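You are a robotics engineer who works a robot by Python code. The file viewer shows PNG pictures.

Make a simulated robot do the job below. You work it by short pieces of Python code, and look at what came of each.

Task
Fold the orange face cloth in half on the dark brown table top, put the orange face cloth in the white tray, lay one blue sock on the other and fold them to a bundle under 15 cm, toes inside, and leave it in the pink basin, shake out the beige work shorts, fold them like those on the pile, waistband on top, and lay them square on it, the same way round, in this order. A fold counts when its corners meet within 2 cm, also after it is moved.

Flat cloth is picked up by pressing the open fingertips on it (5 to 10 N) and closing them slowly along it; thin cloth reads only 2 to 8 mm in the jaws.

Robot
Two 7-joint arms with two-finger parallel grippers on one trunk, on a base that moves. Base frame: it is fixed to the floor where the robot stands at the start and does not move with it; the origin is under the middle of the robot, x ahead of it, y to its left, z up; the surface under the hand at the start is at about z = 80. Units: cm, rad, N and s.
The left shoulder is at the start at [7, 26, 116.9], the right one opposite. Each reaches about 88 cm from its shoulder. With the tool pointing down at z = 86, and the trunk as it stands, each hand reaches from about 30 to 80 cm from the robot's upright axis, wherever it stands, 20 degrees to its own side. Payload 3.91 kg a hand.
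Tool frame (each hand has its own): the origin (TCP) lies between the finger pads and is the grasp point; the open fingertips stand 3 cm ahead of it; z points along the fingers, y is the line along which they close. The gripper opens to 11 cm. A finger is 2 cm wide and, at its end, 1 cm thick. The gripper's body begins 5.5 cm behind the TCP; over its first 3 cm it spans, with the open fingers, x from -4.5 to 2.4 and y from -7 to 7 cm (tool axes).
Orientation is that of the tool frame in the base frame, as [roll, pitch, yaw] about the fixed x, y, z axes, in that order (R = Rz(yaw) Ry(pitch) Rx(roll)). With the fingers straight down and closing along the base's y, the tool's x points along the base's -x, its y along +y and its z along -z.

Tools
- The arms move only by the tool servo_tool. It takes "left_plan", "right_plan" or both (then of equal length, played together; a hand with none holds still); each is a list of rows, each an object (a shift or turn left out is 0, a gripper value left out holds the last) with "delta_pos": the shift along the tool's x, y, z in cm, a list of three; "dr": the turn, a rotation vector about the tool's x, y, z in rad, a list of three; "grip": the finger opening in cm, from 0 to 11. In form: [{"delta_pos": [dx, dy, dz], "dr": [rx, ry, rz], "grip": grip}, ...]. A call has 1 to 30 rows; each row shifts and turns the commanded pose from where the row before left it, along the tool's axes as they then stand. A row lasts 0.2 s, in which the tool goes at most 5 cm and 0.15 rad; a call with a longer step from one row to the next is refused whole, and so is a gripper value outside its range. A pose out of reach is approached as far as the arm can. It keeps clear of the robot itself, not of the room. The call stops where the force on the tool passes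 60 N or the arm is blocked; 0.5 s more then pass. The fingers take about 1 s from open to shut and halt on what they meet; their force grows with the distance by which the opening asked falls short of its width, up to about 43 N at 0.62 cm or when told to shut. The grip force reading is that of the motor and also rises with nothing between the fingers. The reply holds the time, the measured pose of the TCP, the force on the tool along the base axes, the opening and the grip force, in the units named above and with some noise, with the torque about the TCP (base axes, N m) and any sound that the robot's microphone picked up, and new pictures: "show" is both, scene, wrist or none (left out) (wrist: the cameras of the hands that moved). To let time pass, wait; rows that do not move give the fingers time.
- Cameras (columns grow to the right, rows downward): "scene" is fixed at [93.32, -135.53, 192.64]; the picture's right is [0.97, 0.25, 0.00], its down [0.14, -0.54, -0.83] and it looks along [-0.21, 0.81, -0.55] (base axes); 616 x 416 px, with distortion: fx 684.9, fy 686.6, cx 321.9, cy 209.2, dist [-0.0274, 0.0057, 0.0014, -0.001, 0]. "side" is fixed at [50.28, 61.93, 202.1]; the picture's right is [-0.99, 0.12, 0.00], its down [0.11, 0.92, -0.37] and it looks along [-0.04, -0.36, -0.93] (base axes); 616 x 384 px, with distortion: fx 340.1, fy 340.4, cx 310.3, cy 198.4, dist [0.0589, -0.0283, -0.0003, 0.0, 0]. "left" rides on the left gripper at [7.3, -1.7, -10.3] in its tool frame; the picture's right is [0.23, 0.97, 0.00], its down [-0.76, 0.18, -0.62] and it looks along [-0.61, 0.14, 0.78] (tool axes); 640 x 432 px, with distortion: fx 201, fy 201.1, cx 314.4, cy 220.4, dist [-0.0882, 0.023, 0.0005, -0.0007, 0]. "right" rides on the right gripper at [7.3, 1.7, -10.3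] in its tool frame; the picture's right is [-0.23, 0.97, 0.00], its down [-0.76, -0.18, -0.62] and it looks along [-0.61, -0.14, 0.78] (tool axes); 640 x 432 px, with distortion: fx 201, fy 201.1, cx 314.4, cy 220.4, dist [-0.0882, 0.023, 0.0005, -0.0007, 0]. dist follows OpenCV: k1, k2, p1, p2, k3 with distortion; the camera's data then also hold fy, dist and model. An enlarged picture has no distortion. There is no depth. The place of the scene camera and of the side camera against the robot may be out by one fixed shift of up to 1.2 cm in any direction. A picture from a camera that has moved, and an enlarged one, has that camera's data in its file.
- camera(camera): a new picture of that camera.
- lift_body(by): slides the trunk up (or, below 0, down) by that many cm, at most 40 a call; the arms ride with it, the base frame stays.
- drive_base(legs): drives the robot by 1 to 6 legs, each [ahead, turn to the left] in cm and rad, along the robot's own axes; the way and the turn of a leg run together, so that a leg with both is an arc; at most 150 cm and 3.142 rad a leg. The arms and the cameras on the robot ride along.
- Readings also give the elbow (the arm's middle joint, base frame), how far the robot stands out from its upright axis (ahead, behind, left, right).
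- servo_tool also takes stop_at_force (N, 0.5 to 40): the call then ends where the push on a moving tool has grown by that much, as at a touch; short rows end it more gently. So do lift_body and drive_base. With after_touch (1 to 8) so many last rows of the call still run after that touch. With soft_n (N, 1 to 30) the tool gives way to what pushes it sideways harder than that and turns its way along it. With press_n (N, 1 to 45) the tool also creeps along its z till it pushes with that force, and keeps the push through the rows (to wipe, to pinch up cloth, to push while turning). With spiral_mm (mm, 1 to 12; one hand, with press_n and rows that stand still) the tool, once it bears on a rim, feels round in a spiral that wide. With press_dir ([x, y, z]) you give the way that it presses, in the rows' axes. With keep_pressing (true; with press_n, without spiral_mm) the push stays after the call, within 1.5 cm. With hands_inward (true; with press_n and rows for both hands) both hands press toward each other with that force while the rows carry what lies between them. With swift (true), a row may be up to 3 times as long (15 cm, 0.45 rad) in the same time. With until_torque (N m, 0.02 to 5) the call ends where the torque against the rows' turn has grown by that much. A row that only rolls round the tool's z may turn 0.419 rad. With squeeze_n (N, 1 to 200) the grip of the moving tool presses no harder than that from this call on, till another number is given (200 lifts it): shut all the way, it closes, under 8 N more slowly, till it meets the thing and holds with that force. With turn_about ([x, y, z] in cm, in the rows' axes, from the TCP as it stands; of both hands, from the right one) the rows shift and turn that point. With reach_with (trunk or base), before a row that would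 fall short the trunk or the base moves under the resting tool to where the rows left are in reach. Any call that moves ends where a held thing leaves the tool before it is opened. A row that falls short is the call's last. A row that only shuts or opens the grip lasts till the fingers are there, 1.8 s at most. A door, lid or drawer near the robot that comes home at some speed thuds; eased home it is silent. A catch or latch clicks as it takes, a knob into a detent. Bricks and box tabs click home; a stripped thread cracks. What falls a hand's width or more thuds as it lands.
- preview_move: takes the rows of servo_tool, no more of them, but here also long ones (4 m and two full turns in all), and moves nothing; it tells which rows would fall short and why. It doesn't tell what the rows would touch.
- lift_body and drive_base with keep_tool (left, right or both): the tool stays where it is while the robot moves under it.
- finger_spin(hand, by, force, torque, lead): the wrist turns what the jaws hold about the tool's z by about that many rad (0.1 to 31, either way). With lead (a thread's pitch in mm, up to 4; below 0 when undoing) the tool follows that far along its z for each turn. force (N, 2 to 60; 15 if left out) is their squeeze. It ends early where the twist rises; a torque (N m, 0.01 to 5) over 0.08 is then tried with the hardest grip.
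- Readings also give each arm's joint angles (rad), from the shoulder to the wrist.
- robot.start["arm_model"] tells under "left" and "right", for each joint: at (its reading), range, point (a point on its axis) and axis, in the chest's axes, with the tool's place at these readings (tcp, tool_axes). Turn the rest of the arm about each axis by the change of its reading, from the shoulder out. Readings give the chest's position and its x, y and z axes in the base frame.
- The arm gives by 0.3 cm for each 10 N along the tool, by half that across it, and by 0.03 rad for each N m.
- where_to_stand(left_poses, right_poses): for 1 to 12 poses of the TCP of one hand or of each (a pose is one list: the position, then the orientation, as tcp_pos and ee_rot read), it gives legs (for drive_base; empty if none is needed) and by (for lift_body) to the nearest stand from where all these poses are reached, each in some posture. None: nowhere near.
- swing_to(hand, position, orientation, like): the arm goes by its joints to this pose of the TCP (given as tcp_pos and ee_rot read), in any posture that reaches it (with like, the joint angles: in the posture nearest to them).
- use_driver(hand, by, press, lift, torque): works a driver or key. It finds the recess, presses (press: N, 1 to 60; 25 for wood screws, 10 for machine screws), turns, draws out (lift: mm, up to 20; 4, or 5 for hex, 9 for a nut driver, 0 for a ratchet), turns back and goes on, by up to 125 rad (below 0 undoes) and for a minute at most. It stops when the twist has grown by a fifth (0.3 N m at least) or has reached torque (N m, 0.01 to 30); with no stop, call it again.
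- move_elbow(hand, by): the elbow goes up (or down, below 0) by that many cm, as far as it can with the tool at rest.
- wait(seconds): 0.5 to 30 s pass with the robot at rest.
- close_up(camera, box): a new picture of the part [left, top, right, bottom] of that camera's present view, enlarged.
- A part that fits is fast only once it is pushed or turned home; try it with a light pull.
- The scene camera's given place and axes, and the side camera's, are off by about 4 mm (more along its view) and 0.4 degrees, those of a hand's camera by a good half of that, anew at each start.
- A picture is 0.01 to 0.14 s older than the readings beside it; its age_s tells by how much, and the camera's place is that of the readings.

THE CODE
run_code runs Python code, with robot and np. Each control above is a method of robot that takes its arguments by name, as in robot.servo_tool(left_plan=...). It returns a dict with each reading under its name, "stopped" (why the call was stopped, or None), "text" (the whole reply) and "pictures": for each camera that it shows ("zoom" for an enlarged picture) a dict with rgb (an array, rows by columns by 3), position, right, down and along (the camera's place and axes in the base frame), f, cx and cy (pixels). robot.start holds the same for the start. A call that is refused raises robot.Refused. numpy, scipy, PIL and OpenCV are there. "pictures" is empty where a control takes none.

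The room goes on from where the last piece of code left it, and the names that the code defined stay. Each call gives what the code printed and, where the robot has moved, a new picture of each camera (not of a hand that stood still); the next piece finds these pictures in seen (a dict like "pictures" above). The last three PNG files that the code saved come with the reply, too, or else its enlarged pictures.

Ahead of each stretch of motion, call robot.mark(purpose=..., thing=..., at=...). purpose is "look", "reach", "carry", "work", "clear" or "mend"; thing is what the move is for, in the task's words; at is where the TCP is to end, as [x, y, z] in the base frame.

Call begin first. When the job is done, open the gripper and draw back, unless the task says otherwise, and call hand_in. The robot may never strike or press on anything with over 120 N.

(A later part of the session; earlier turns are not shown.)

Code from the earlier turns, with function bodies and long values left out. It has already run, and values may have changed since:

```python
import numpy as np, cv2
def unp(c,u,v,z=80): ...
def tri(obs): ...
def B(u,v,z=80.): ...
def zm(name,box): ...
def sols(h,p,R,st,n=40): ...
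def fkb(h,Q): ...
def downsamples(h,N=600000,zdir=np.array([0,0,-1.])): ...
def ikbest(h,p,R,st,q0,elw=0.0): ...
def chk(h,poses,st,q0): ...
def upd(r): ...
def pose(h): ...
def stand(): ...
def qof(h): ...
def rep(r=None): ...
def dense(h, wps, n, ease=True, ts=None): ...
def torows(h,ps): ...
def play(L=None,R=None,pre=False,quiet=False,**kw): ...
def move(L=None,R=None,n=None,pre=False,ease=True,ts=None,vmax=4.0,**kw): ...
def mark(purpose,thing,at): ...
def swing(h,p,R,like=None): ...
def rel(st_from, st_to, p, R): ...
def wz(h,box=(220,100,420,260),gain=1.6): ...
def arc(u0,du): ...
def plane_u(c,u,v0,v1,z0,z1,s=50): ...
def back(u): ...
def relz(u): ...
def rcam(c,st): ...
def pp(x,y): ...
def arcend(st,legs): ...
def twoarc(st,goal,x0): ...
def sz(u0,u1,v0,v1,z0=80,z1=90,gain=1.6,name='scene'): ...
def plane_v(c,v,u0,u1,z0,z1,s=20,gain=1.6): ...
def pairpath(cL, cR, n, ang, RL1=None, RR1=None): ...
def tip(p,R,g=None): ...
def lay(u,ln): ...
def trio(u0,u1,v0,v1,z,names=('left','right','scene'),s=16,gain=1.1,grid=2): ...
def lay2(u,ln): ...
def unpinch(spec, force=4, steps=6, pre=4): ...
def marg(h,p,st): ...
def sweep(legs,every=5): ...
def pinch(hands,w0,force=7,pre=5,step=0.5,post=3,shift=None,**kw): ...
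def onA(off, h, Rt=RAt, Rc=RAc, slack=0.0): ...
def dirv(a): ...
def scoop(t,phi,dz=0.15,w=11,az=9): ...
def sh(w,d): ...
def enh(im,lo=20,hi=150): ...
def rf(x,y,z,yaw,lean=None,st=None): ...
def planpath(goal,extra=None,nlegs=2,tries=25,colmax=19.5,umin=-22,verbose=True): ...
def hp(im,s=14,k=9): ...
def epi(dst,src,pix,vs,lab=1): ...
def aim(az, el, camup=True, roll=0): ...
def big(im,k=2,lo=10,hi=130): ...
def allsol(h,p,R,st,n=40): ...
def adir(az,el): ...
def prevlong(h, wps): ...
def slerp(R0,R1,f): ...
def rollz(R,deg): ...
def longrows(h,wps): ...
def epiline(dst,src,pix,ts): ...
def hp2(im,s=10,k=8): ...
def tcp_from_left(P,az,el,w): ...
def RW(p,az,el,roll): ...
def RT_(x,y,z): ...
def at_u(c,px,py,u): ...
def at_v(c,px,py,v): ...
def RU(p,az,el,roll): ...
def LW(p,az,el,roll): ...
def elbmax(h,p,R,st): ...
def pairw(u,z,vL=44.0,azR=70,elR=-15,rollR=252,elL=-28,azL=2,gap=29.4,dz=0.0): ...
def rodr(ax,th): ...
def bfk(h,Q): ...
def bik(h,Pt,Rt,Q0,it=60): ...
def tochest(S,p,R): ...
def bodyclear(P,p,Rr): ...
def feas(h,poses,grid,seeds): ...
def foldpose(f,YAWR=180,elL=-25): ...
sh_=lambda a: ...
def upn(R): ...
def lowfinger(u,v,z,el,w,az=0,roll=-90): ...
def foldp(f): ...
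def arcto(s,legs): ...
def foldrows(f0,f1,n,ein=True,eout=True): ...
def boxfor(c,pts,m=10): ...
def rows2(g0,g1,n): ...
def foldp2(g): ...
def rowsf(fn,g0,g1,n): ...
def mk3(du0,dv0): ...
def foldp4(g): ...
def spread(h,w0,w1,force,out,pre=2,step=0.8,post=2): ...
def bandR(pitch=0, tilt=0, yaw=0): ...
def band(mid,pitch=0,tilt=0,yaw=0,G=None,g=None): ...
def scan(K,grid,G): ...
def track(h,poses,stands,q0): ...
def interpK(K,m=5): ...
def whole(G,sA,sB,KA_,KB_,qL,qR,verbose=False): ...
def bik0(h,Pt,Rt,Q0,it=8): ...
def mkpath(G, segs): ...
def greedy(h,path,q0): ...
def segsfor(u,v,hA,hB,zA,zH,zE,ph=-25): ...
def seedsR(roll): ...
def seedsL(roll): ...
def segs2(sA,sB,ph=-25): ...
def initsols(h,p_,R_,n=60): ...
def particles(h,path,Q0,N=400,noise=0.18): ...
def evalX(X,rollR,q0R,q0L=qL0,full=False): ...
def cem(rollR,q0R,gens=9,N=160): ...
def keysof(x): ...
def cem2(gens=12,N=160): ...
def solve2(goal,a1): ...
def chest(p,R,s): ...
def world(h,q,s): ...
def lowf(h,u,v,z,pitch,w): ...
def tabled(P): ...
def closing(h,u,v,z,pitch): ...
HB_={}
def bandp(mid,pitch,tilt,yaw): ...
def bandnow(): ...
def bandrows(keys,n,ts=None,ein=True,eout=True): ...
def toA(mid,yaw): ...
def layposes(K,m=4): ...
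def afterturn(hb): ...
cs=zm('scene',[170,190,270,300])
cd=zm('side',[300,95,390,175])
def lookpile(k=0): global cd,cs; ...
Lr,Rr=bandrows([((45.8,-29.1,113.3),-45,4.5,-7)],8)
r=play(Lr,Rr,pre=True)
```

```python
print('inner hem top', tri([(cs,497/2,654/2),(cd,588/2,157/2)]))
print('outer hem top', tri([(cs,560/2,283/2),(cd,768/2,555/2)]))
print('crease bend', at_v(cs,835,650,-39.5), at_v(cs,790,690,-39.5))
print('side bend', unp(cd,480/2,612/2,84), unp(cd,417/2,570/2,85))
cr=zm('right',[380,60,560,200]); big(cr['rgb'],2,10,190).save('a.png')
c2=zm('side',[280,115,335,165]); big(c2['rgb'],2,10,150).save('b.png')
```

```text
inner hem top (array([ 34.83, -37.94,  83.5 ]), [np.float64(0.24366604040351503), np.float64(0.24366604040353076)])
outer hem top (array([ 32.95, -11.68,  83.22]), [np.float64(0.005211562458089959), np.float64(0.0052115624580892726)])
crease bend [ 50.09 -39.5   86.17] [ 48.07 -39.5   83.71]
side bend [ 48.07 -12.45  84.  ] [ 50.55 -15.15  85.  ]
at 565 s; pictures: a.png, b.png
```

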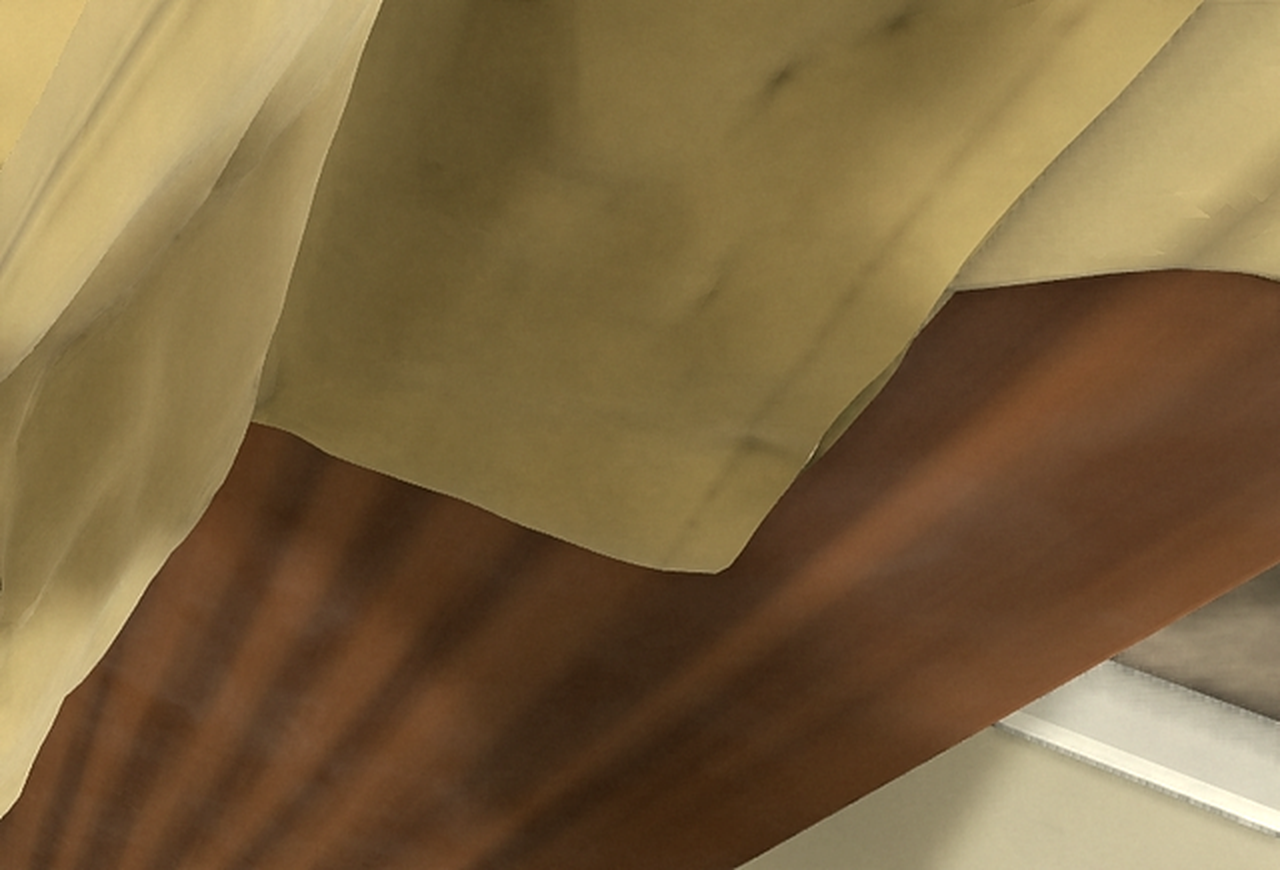

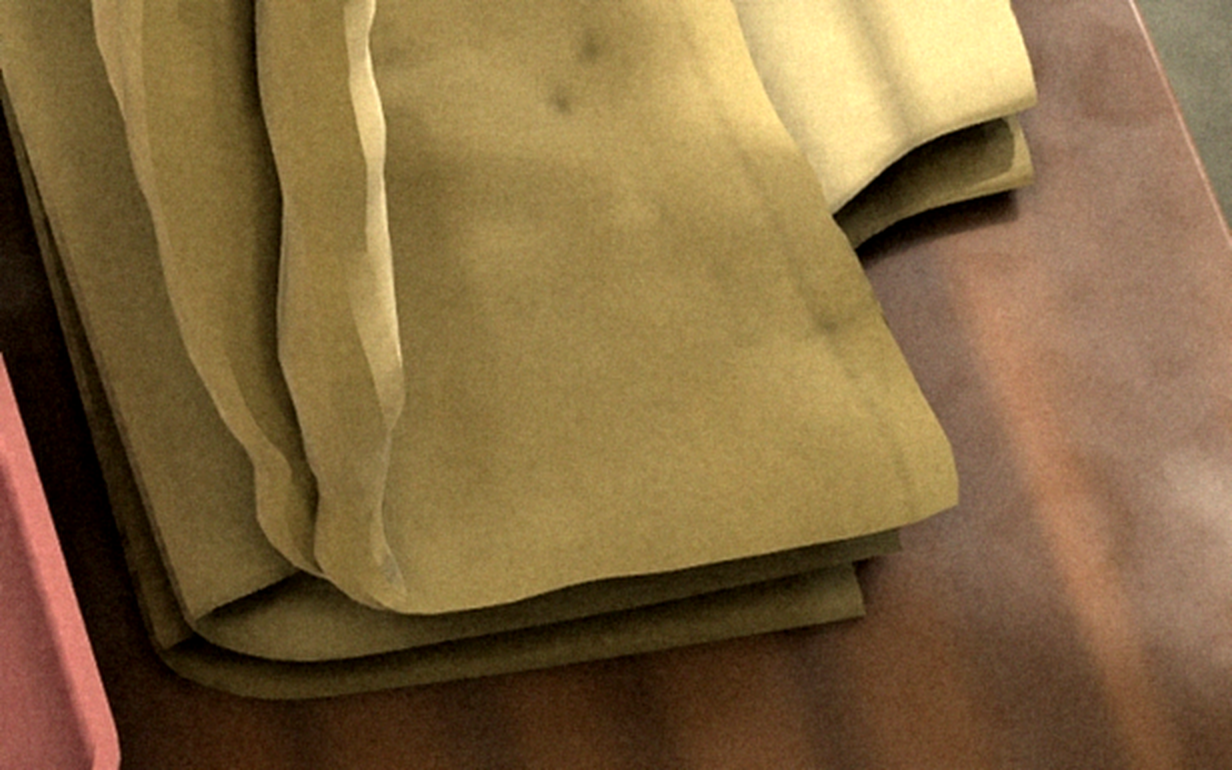

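```python
Lr,Rr=bandrows([((49.0,-31.4,108.9),-37,0,0)],8)
r=play(Lr,Rr,pre=True)
if 'every row' in r['text']:
    mark('work','beige work shorts',Lr[-1][0]); play(Lr,Rr); lookpile()
print(bandnow())
```

```text
every row is in reach
{'left_plan': (np.float64(0.88), np.float64(0.033), 8), 'right_plan': (np.float64(1.11), np.float64(0.033), 8)}
left joints allow a turn about the tool's z of: [0.698, -3.491] | right joints allow a turn about the tool's z of: [3.491, -3.84]
L [ 46.13 -24.85 110.96] z [ 0.73 -0.41 -0.55] yaw -90 open 0.62 gf 13.0 F [-0.39 -0.44  0.4 ] q [ 1.89 -0.33 -1.98  0.92 -0.7  -0.23  1.22] el [ 17.     7.09 129.7 ]
R [ 47.99 -38.8  109.77] z [ 0.58  0.68 -0.44] yaw 90 open 0.61 gf 16.7 F [ 0.93 -0.99 -0.3 ] q [ 1.66  0.84 -1.68  1.14 -0.5   0.59  0.24] el [  7.02 -55.44 122.1 ]
stand -23.9 -1.3 -3.8 z 120.0 t 567.3
[ 49.01 -31.42 108.92 -36.9   -0.02   0.01]
at 568 s; pictures: scene, right, left, side, a.png, b.png
```

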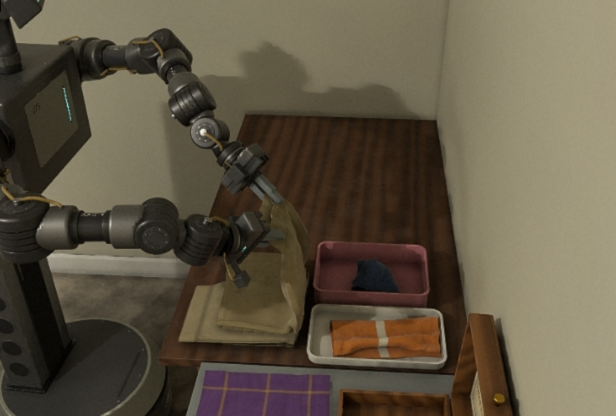

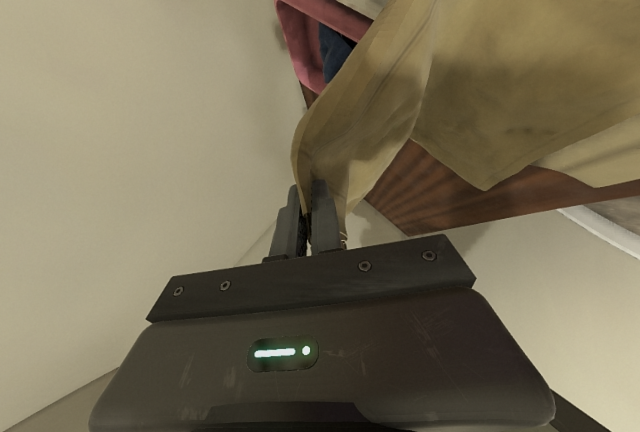

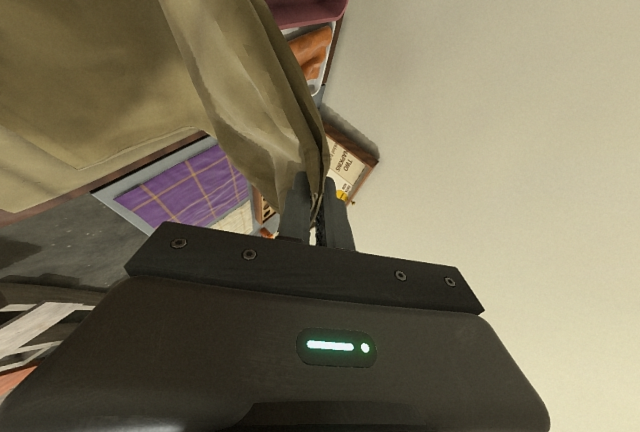

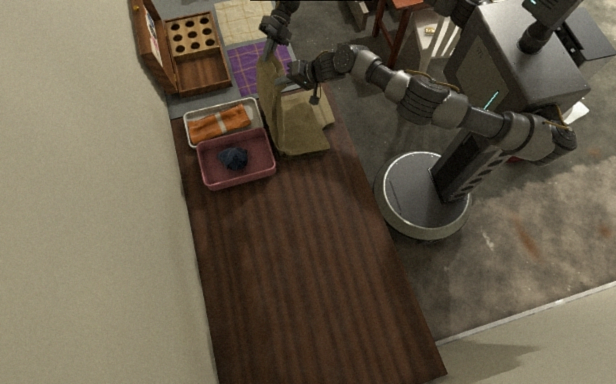

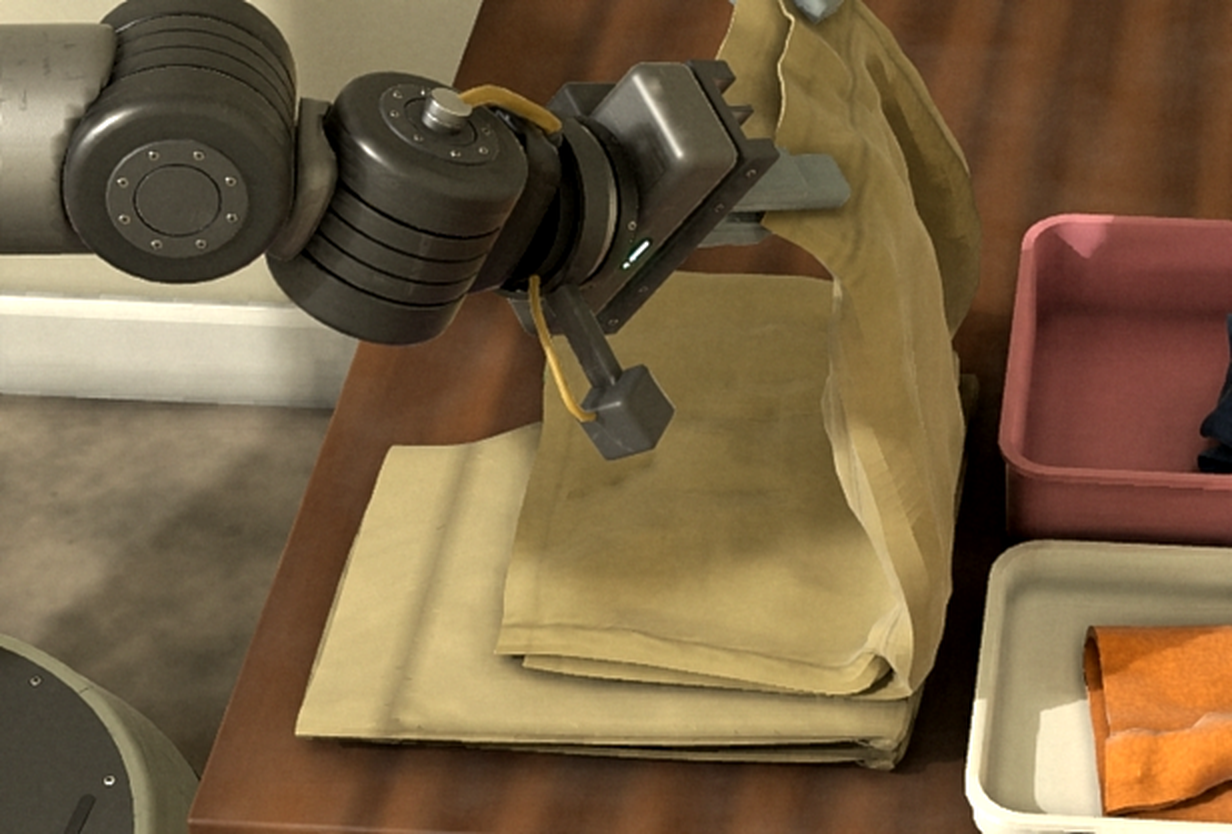

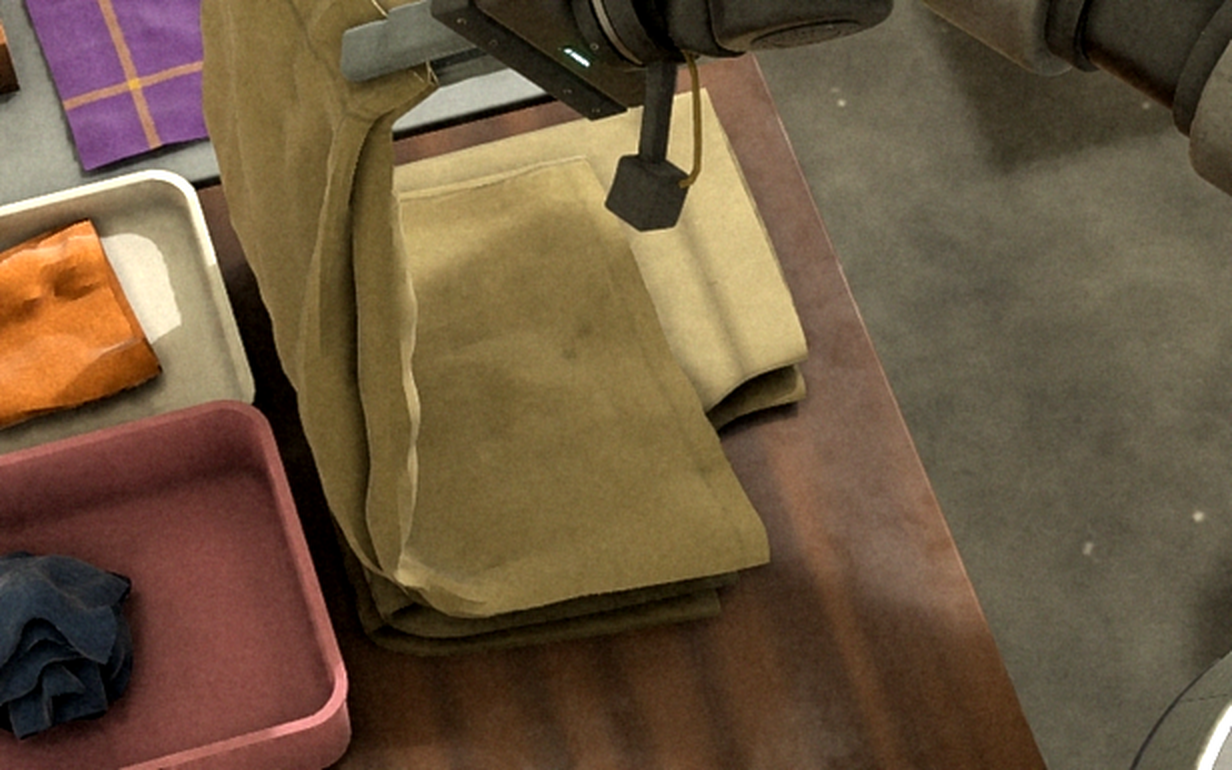

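```python
Lr,Rr=bandrows([((44,-31.4,102.4),-36,0,0),((37.5,-31.4,95.5),-32,0,0)],14)
r=play(Lr,Rr,pre=True)
if 'every row' in r['text']:
    mark('work','beige work shorts',Lr[-1][0]); play(Lr,Rr); lookpile()
print(bandnow())
```

```text
every row is in reach
{'left_plan': (np.float64(1.66), np.float64(0.014), 14), 'right_plan': (np.float64(1.63), np.float64(0.014), 14)}
left joints allow a turn about the tool's z of: [4.538, -3.84] | right joints allow a turn about the tool's z of: [2.967, -3.316]
L [ 34.44 -24.88  97.27] z [ 0.77 -0.41 -0.49] yaw -90 open 0.62 gf 12.9 F [-0.21 -0.57  0.3 ] q [ 1.62 -0.28 -1.91  1.37 -0.78 -0.86  1.31] el [ 19.13   8.73 120.9 ]
R [ 36.31 -38.86  96.29] z [ 0.62  0.68 -0.4 ] yaw 90 open 0.6 gf 16.7 F [ 0.8  -1.17  0.2 ] q [ 1.34  1.13 -1.71  1.62 -0.14  0.33  0.13] el [ -2.49 -61.69 115.4 ]
stand -23.9 -1.3 -3.8 z 120.1 t 570.8
[ 37.43 -31.47  95.49 -32.43  -0.07   0.11]
at 571 s; pictures: scene, right, left, side, a.png, b.png
```

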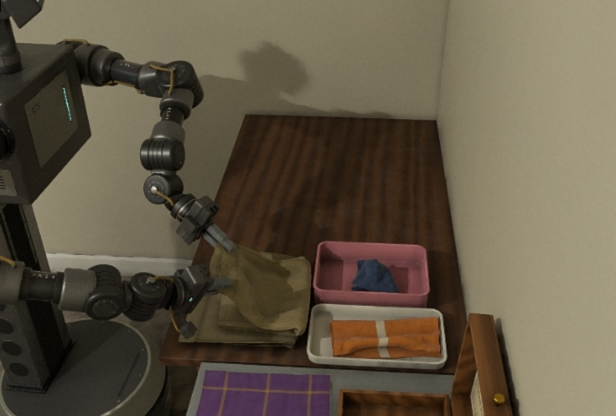

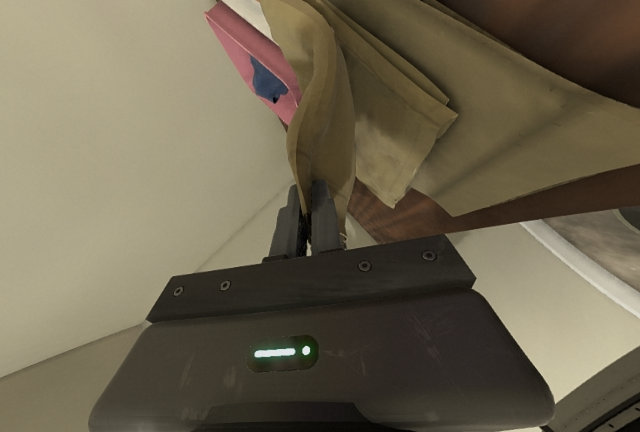

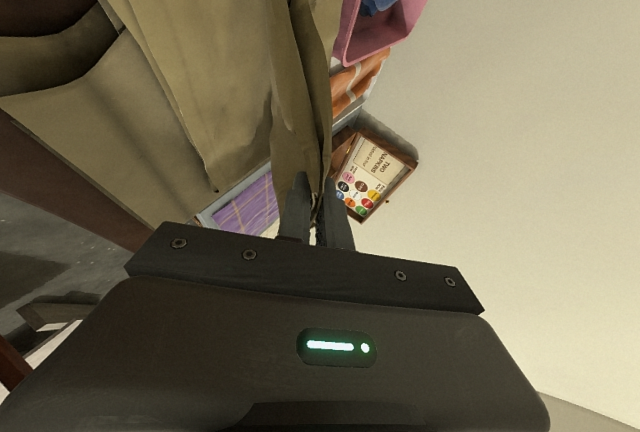

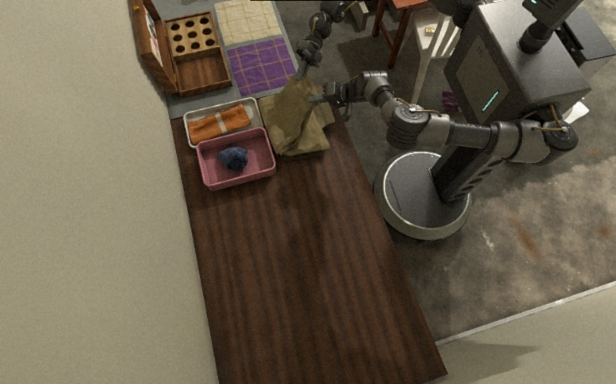

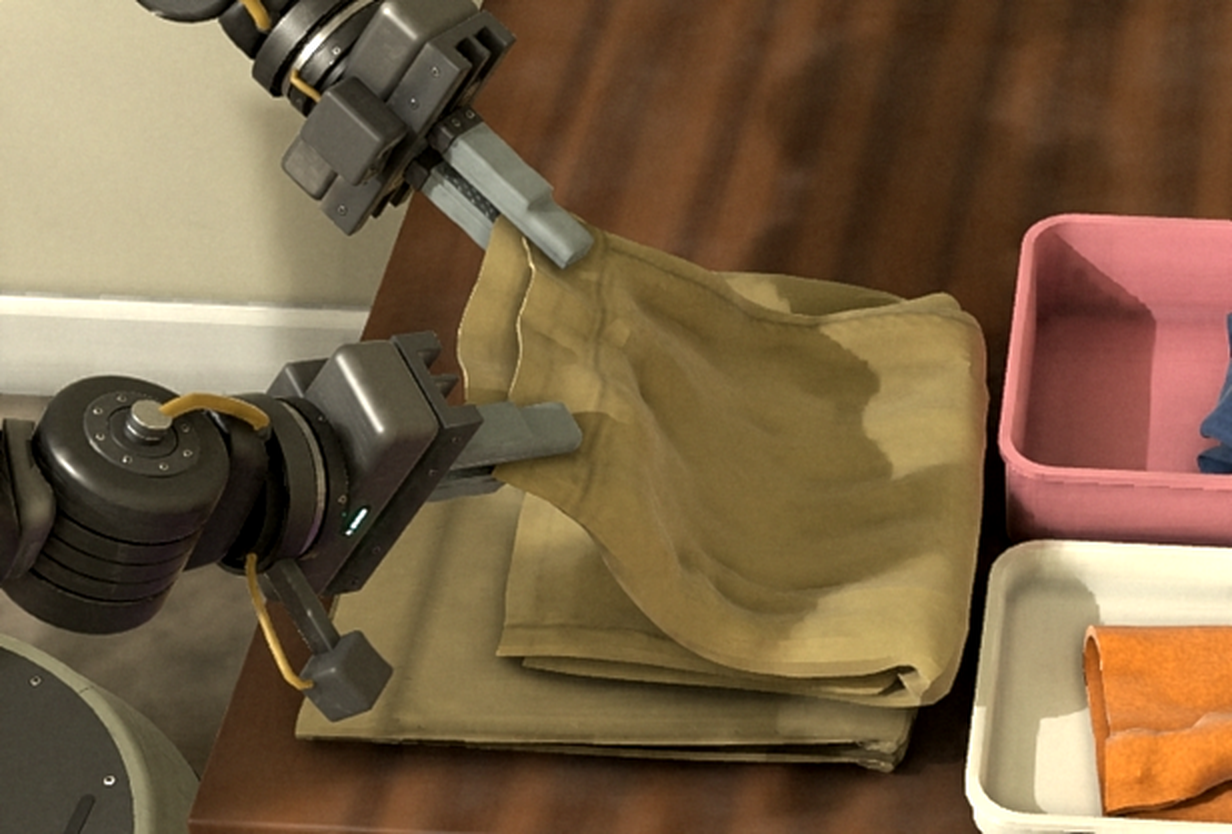

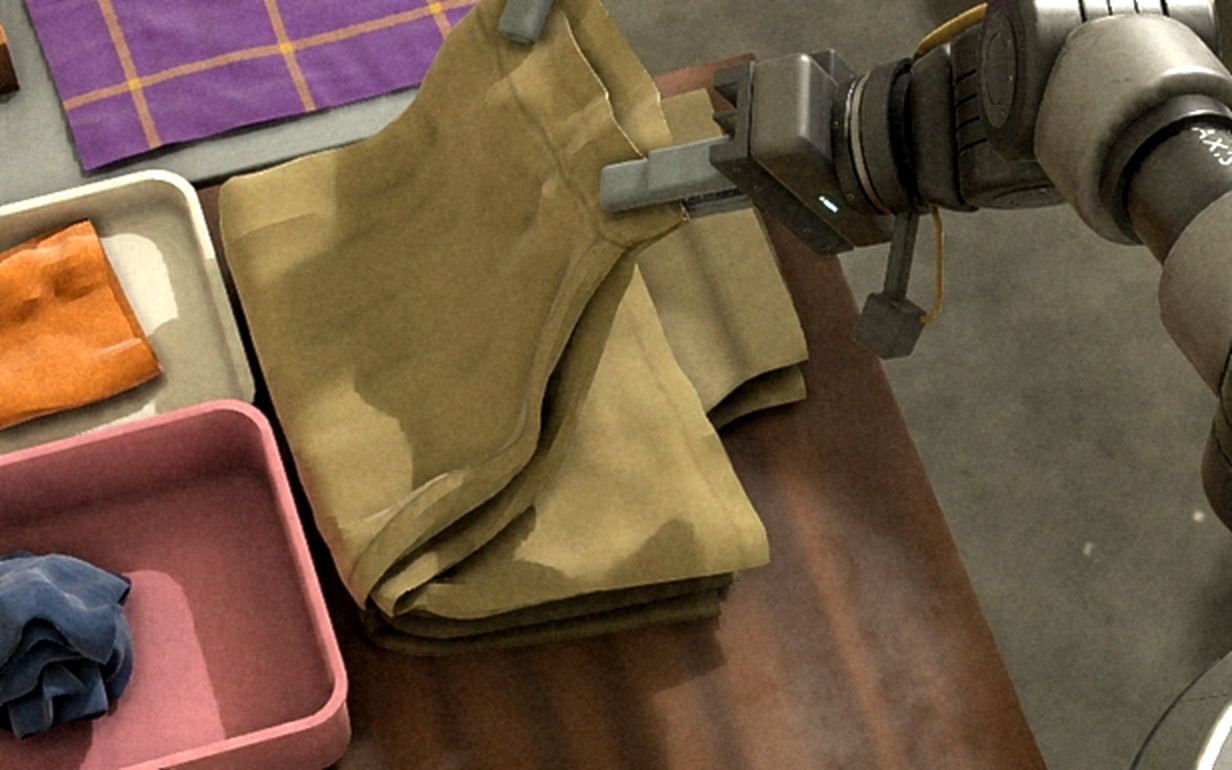

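```python
print('fold crease', tri([(cs,950/2,685/2),(cd,222/2,190/2)]))
print('fold side', tri([(cs,968/2,310/2),(cd,362/2,600/2)]))
cr=zm('right',[330,70,490,225]); big(cr['rgb'],2,10,190).save('a.png')
cl=zm('left',[0,0,260,220]); big(cl['rgb'],2,10,190).save('b.png')
c3=zm('side',[290,115,335,160]); big(c3['rgb'],2,10,150).save('c.png')
```

```text
fold crease (array([ 54.67, -40.33,  85.3 ]), [np.float64(0.36325821305561223), np.float64(0.3632582130555948)])
fold side (array([ 53.55, -14.42,  84.81]), [np.float64(0.08196597105370639), np.float64(0.0819659710536922)])
at 571 s; pictures: a.png, b.png, c.png
```

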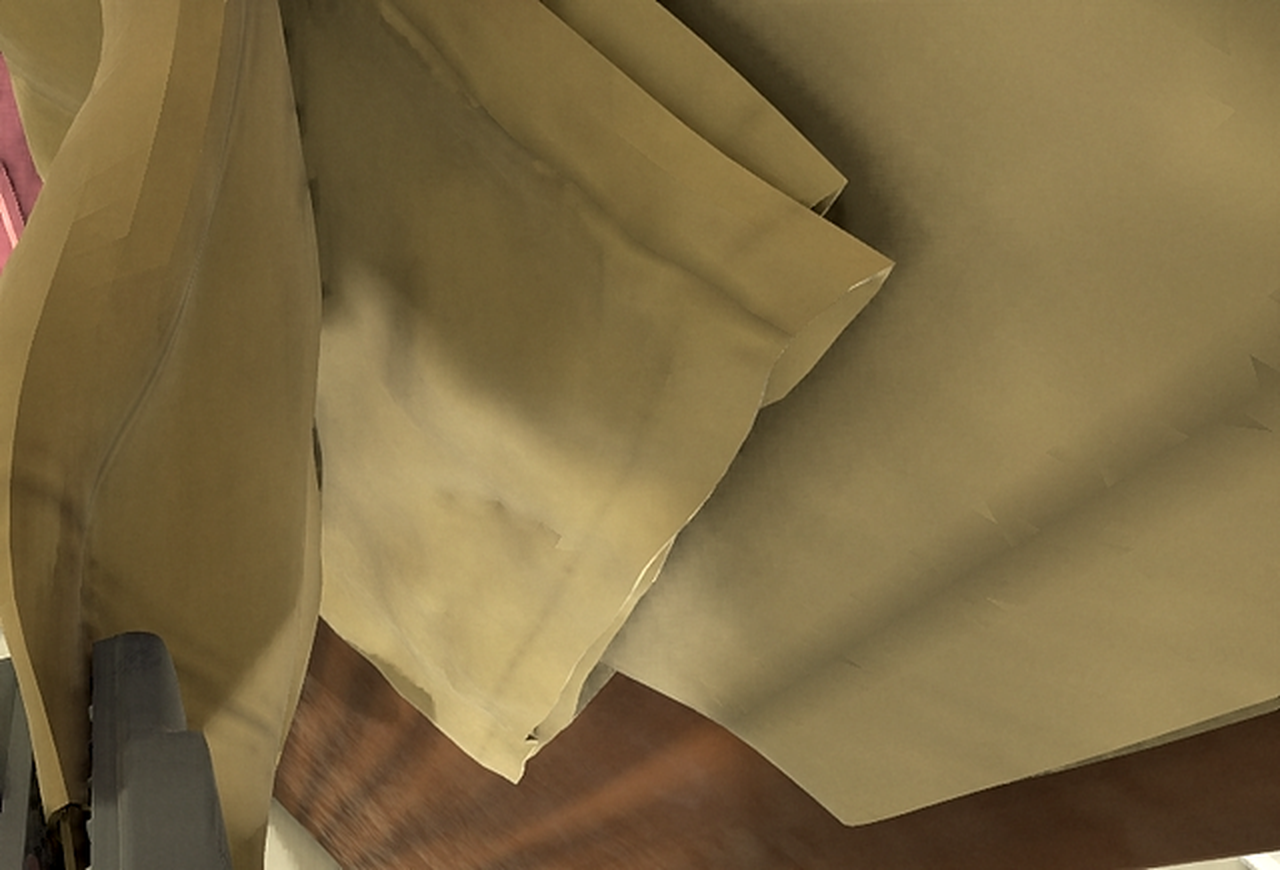

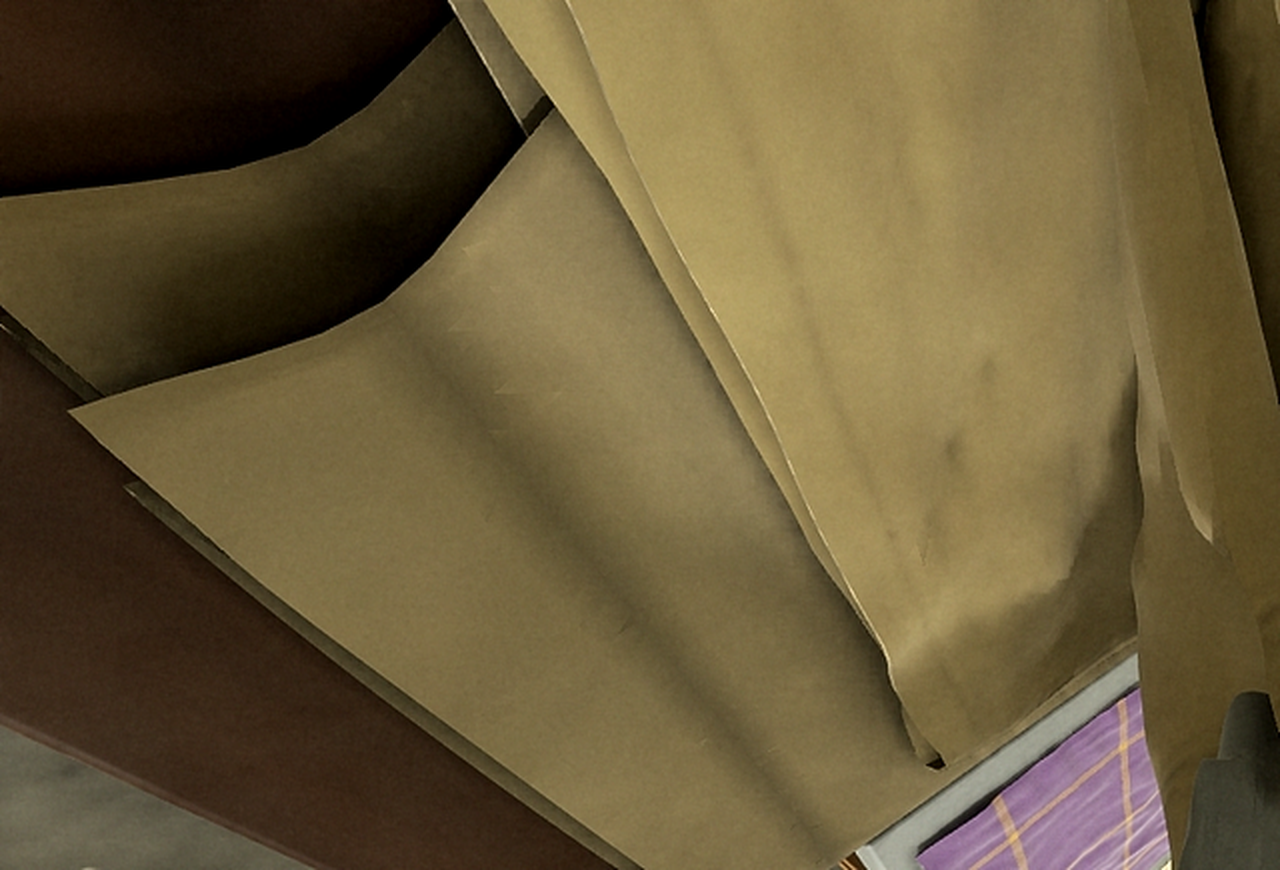

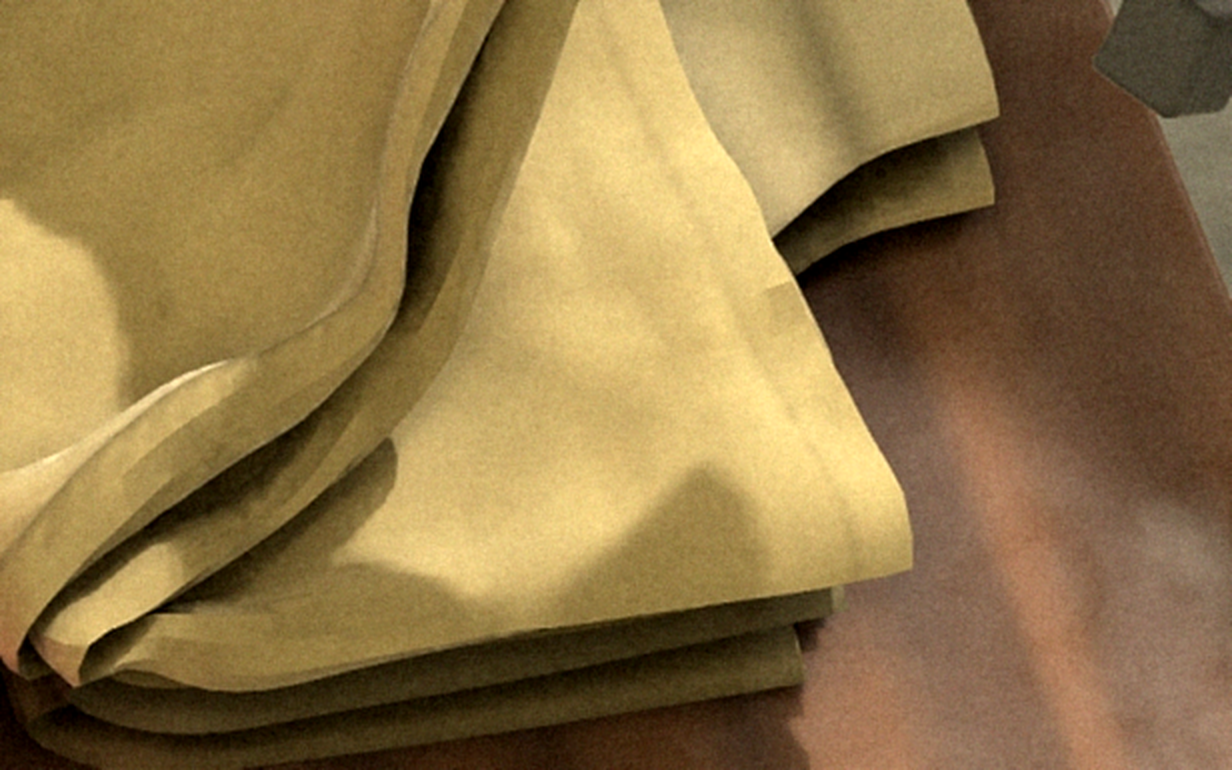

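```python
pts=[(950,685),(935,668),(880,668),(780,676),(700,652),(640,602),(600,545),(550,505),(497,480)]
P=np.array([at_v(cs,x,y,-40.9) for x,y in pts]); print(P, np.linalg.norm(np.diff(P,axis=0),axis=1).sum())
print('pile waist crease', tri([(cs,296/2,737/2),(cd,708/2,90/2)]), 'pile waist side', tri([(cs,388/2,447/2),(cd,806/2,358/2),(cr,850/2,825/2),(cl,68/2,410/2)]))
print('inner hem corners', tri([(cr,893/2,264/2),(cs,497/2,654/2)]), tri([(cr,846/2,182/2),(cs,523/2,668/2)]))
print('pile fold crease', at_v(cs,908,745,-41), 'pile crease edge', unp(cs,600/2,742/2,82.2))
for key in [((30.0,-31.45,85.6),-27,0,1),((29.2,-31.45,85.6),-24,0,1)]:
    PP=bandp(*key)
    for h,(p,R,_) in zip(('left','right'),PP):
        print(h,p,'z',R[:,2],'y',R[:,1],'x',R[:,0])
        n=upn(R)
        # lower finger tip corners, body corners, camera
        c=[p+R@np.array([x,0,3.])-n*(0.3+1.0) for x in(-1,1)]; print('  low finger tip',np.round(c,2).tolist())
        c=[p+R@np.array([x,0,z])-n*7 for x in(-4.5,2.4) for z in(-5.5,-8.5)]; print('  body',np.round(c,2).tolist())
        print('  cam',p+R@np.array([7.3,-1.7 if h=='left' else 1.7,-10.3]))
```

```text
[[ 55.09 -40.9   85.84]
 [ 54.48 -40.9   86.78]
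 [ 52.17 -40.9   86.62]
 [ 47.92 -40.9   85.88]
 [ 44.59 -40.9   87.03]
 [ 42.23 -40.9   89.71]
 [ 40.78 -40.9   92.78]
 [ 38.87 -40.9   94.84]
 [ 36.79 -40.9   96.06]] 23.46004750720503
pile waist crease (array([ 26.69, -41.68,  81.69]), [np.float64(0.2552103586182098), np.float64(0.25521035861821645)]) pile waist side (array([ 26.87, -22.92,  82.44]), [np.float64(0.44839413132171435), np.float64(0.18301570925013924), np.float64(0.47872112015371643), np.float64(0.12717051055928805)])
inner hem corners (array([ 34.92, -37.36,  83.46]), [np.float64(0.419541870513558), np.float64(0.41954187051354286)]) (array([ 36.11, -37.61,  83.07]), [np.float64(0.5043021906888523), np.float64(0.5043021906888505)])
pile fold crease [ 53.25 -41.    82.31] pile crease edge [ 40.14 -41.63  82.2 ]
left [ 26.74 -24.93  87.08] z [ 0.82 -0.4  -0.42] y [0.46 0.01 0.89] x [ 0.35  0.92 -0.19]
  low finger tip [[28.24, -27.05, 84.86], [28.94, -25.22, 84.48]]
  body [[17.46, -26.92, 83.99], [15.01, -25.73, 85.24], [19.88, -20.59, 82.69], [17.43, -19.4, 83.94]]
  cam [ 20.1  -14.15  88.48]
right [ 28.94 -38.85  86.31] z [ 0.64  0.69 -0.34] y [-0.46 -0.01 -0.89] x [ 0.62 -0.72 -0.31]
  low finger tip [[29.64, -36.06, 84.45], [30.87, -37.5, 83.83]]
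  body [[19.43, -39.47, 83.35], [17.52, -41.55, 84.36], [23.69, -44.45, 81.2], [21.78, -46.53, 82.21]]
  cam [ 26.09 -51.26  86.  ]
left [ 25.86 -24.93  86.91] z [ 0.84 -0.4  -0.37] y [0.41 0.01 0.91] x [ 0.36  0.92 -0.17]
  low finger tip [[27.49, -27.05, 84.77], [28.2, -25.21, 84.43]]
  body [[16.76, -26.92, 83.34], [14.25, -25.73, 84.47], [19.25, -20.59, 82.18], [16.73, -19.4, 83.3]]
  cam [ 19.16 -14.15  87.98]
right [ 28.1  -38.85  86.24] z [ 0.65  0.69 -0.3 ] y [-0.41 -0.01 -0.91] x [ 0.63 -0.72 -0.28]
  low finger tip [[28.9, -36.06, 84.43], [30.16, -37.5, 83.87]]
  body [[18.76, -39.47, 82.79], [16.8, -41.55, 83.7], [23.13, -44.45, 80.86], [21.17, -46.53, 81.77]]
  cam [ 25.28 -51.26  85.77]
at 571 s; pictures: none, as the robot has not moved
```

```python
def prj(c,P):
    d=np.array(B(*P))-np.array(c['position']); z=d@np.array(c['along'])
    return np.array([c['cx']+c['f']*(d@np.array(c['right']))/z, c['cy']+c['f']*(d@np.array(c['down']))/z])
cs2=zm('scene',[205,215,265,310]); cd2=zm('side',[285,50,335,110])
from PIL import ImageDraw
for c,fn in((cs2,'a.png'),(cd2,'b.png')):
    im=big(c['rgb'],2,10,190); dr=ImageDraw.Draw(im)
    for h in('left','right'):
        p,R=pose(h)[:2]
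        for k,col in((0,'red'),(3,'blue'),(-3,'green')):
            x,y=2*prj(c,p+R[:,2]*k); dr.ellipse([x-4,y-4,x+4,y+4],outline=col)
    b=bandnow(); Rb_=bandR(*b[3:])
    for yy in(-9.45,-4.7,0,4.7,9.0):
        x,y=2*prj(c,b[:3]+Rb_@np.array([-3.6,yy,0])); dr.ellipse([x-4,y-4,x+4,y+4],outline='white')
    im.save(fn); print(im.size)
print(bandR(*bandnow()[3:]), HB_)
```

```text
(1232, 834)
(1232, 770)
[[ 0.84 -0.    0.54]
 [ 0.    1.   -0.  ]
 [-0.54  0.    0.84]] {'left': (array([-3.47,  6.58, -0.11]), array([[ 0.41,  0.  ,  0.91],
       [ 0.91, -0.  , -0.41],
       [-0.  ,  1.  , -0.  ]])), 'right': (array([-1.38, -7.38,  0.09]), array([[ 0.68, -0.01,  0.73],
       [-0.73, -0.  ,  0.68],
       [-0.  , -1.  , -0.01]]))}
at 571 s; pictures: a.png, b.png
```

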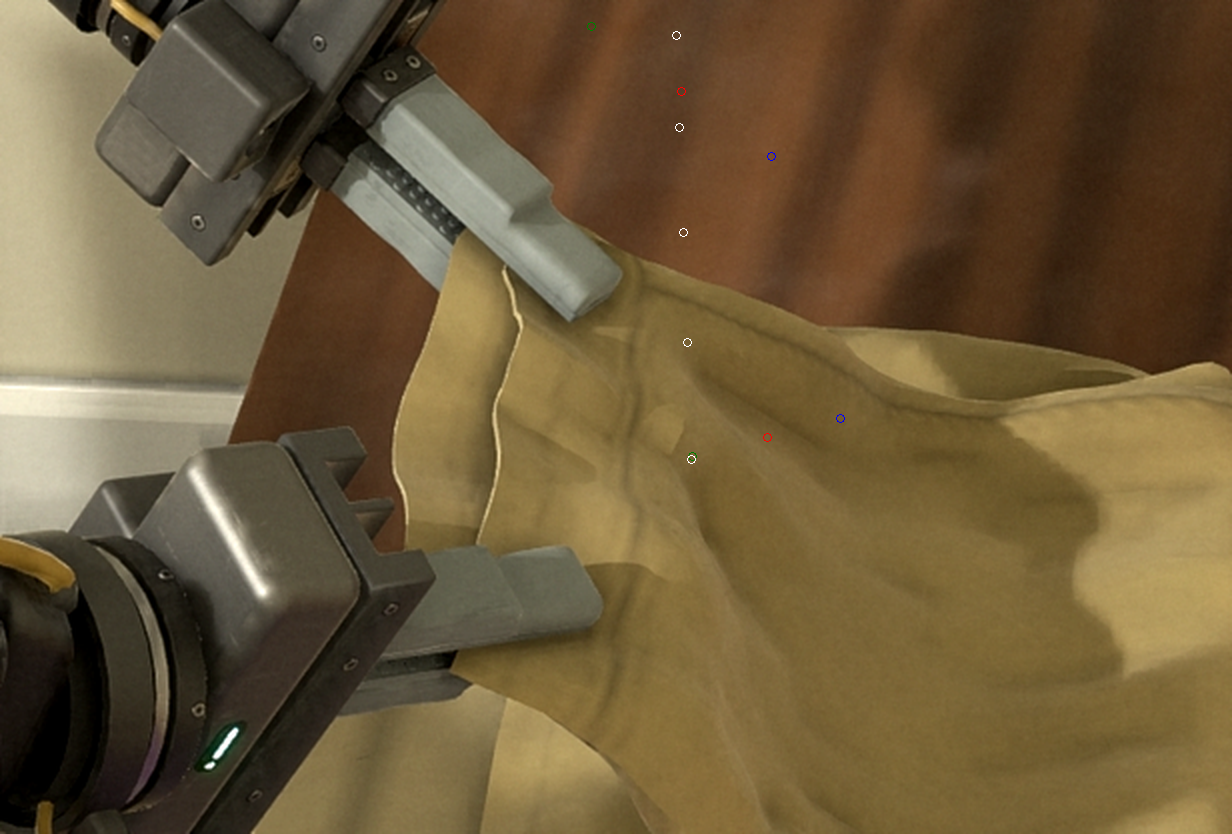

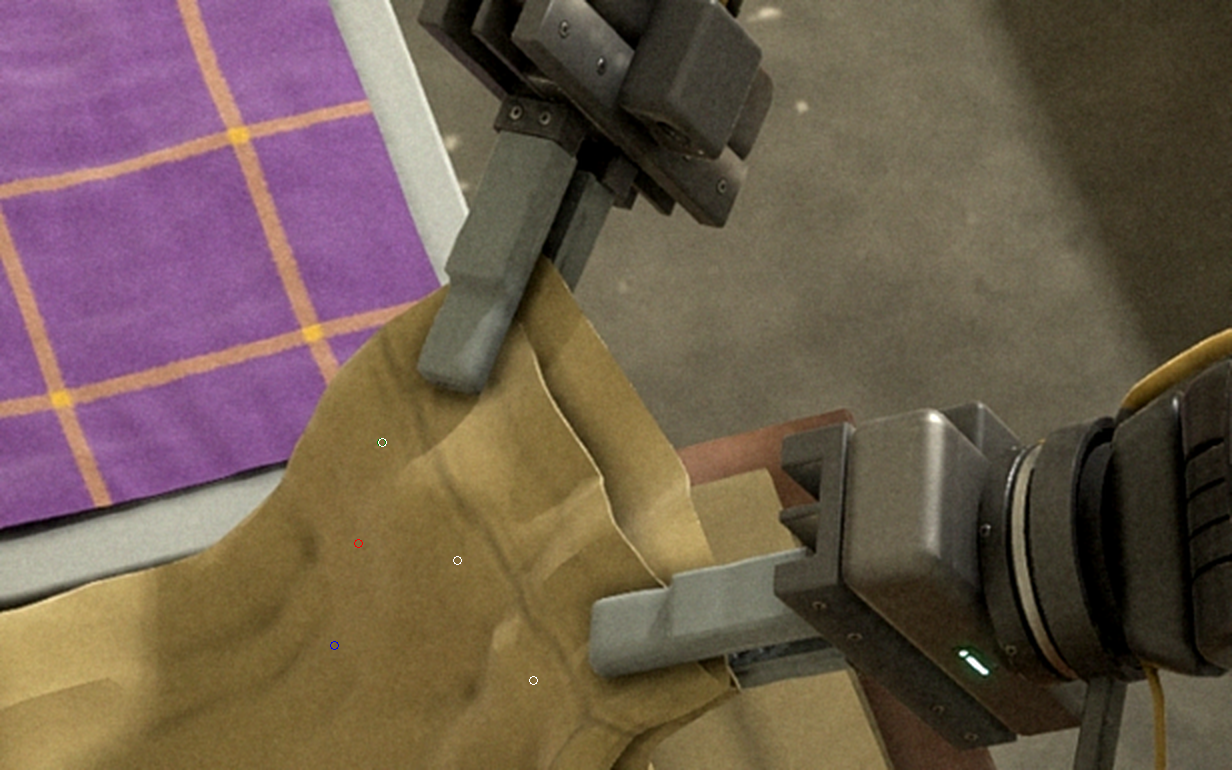

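```python
def prj(c,P):
    d=np.array(P)-np.array(c['position']); z=d@np.array(c['along'])
    return np.array([c['cx']+c['f']*(d@np.array(c['right']))/z, c['cy']+c['f']*(d@np.array(c['down']))/z])
for c,fn in((cs2,'a.png'),(cd2,'b.png')):
    im=big(c['rgb'],2,10,190); dr=ImageDraw.Draw(im)
    for h in('left','right'):
        p,R=pose(h)[:2]
        for k,col in((0,'red'),(3,'blue'),(-3,'green')):
            x,y=2*prj(c,p+R[:,2]*k); dr.ellipse([x-4,y-4,x+4,y+4],outline=col)
    b=bandnow(); Rb_=bandR(*b[3:])
    for yy in(-9.45,-4.7,0,4.7,9.0):
        x,y=2*prj(c,b[:3]+Rb_@np.array([-3.6,yy,0])); dr.ellipse([x-4,y-4,x+4,y+4],outline='white')
    im.save(fn)
b=bandnow(); Rb_=bandR(*b[3:])
for nm,o in(('inner edge mid',[(cs2,393/2,460/2),(cd2,690/2,480/2)]),('top edge mid',[(cs2,497/2,470/2),(cd2,600/2,480/2)]),('crease corner',[(cs2,452/2,665/2),(cd2,545/2,255/2)])):
    p,e=tri(o); print(nm,p,np.round(e,2),Rb_.T@(p-b[:3]))
```

```text
inner edge mid [ 32.9  -31.65  95.16] [0.25 0.25] [-3.65 -0.18 -2.7 ]
top edge mid [ 35.61 -32.19  95.45] [0.35 0.35] [-1.52 -0.72 -1.01]
crease corner [ 35.49 -40.07  95.95] [0.95 0.95] [-1.91 -8.6  -0.65]
at 571 s; pictures: a.png, b.png
```

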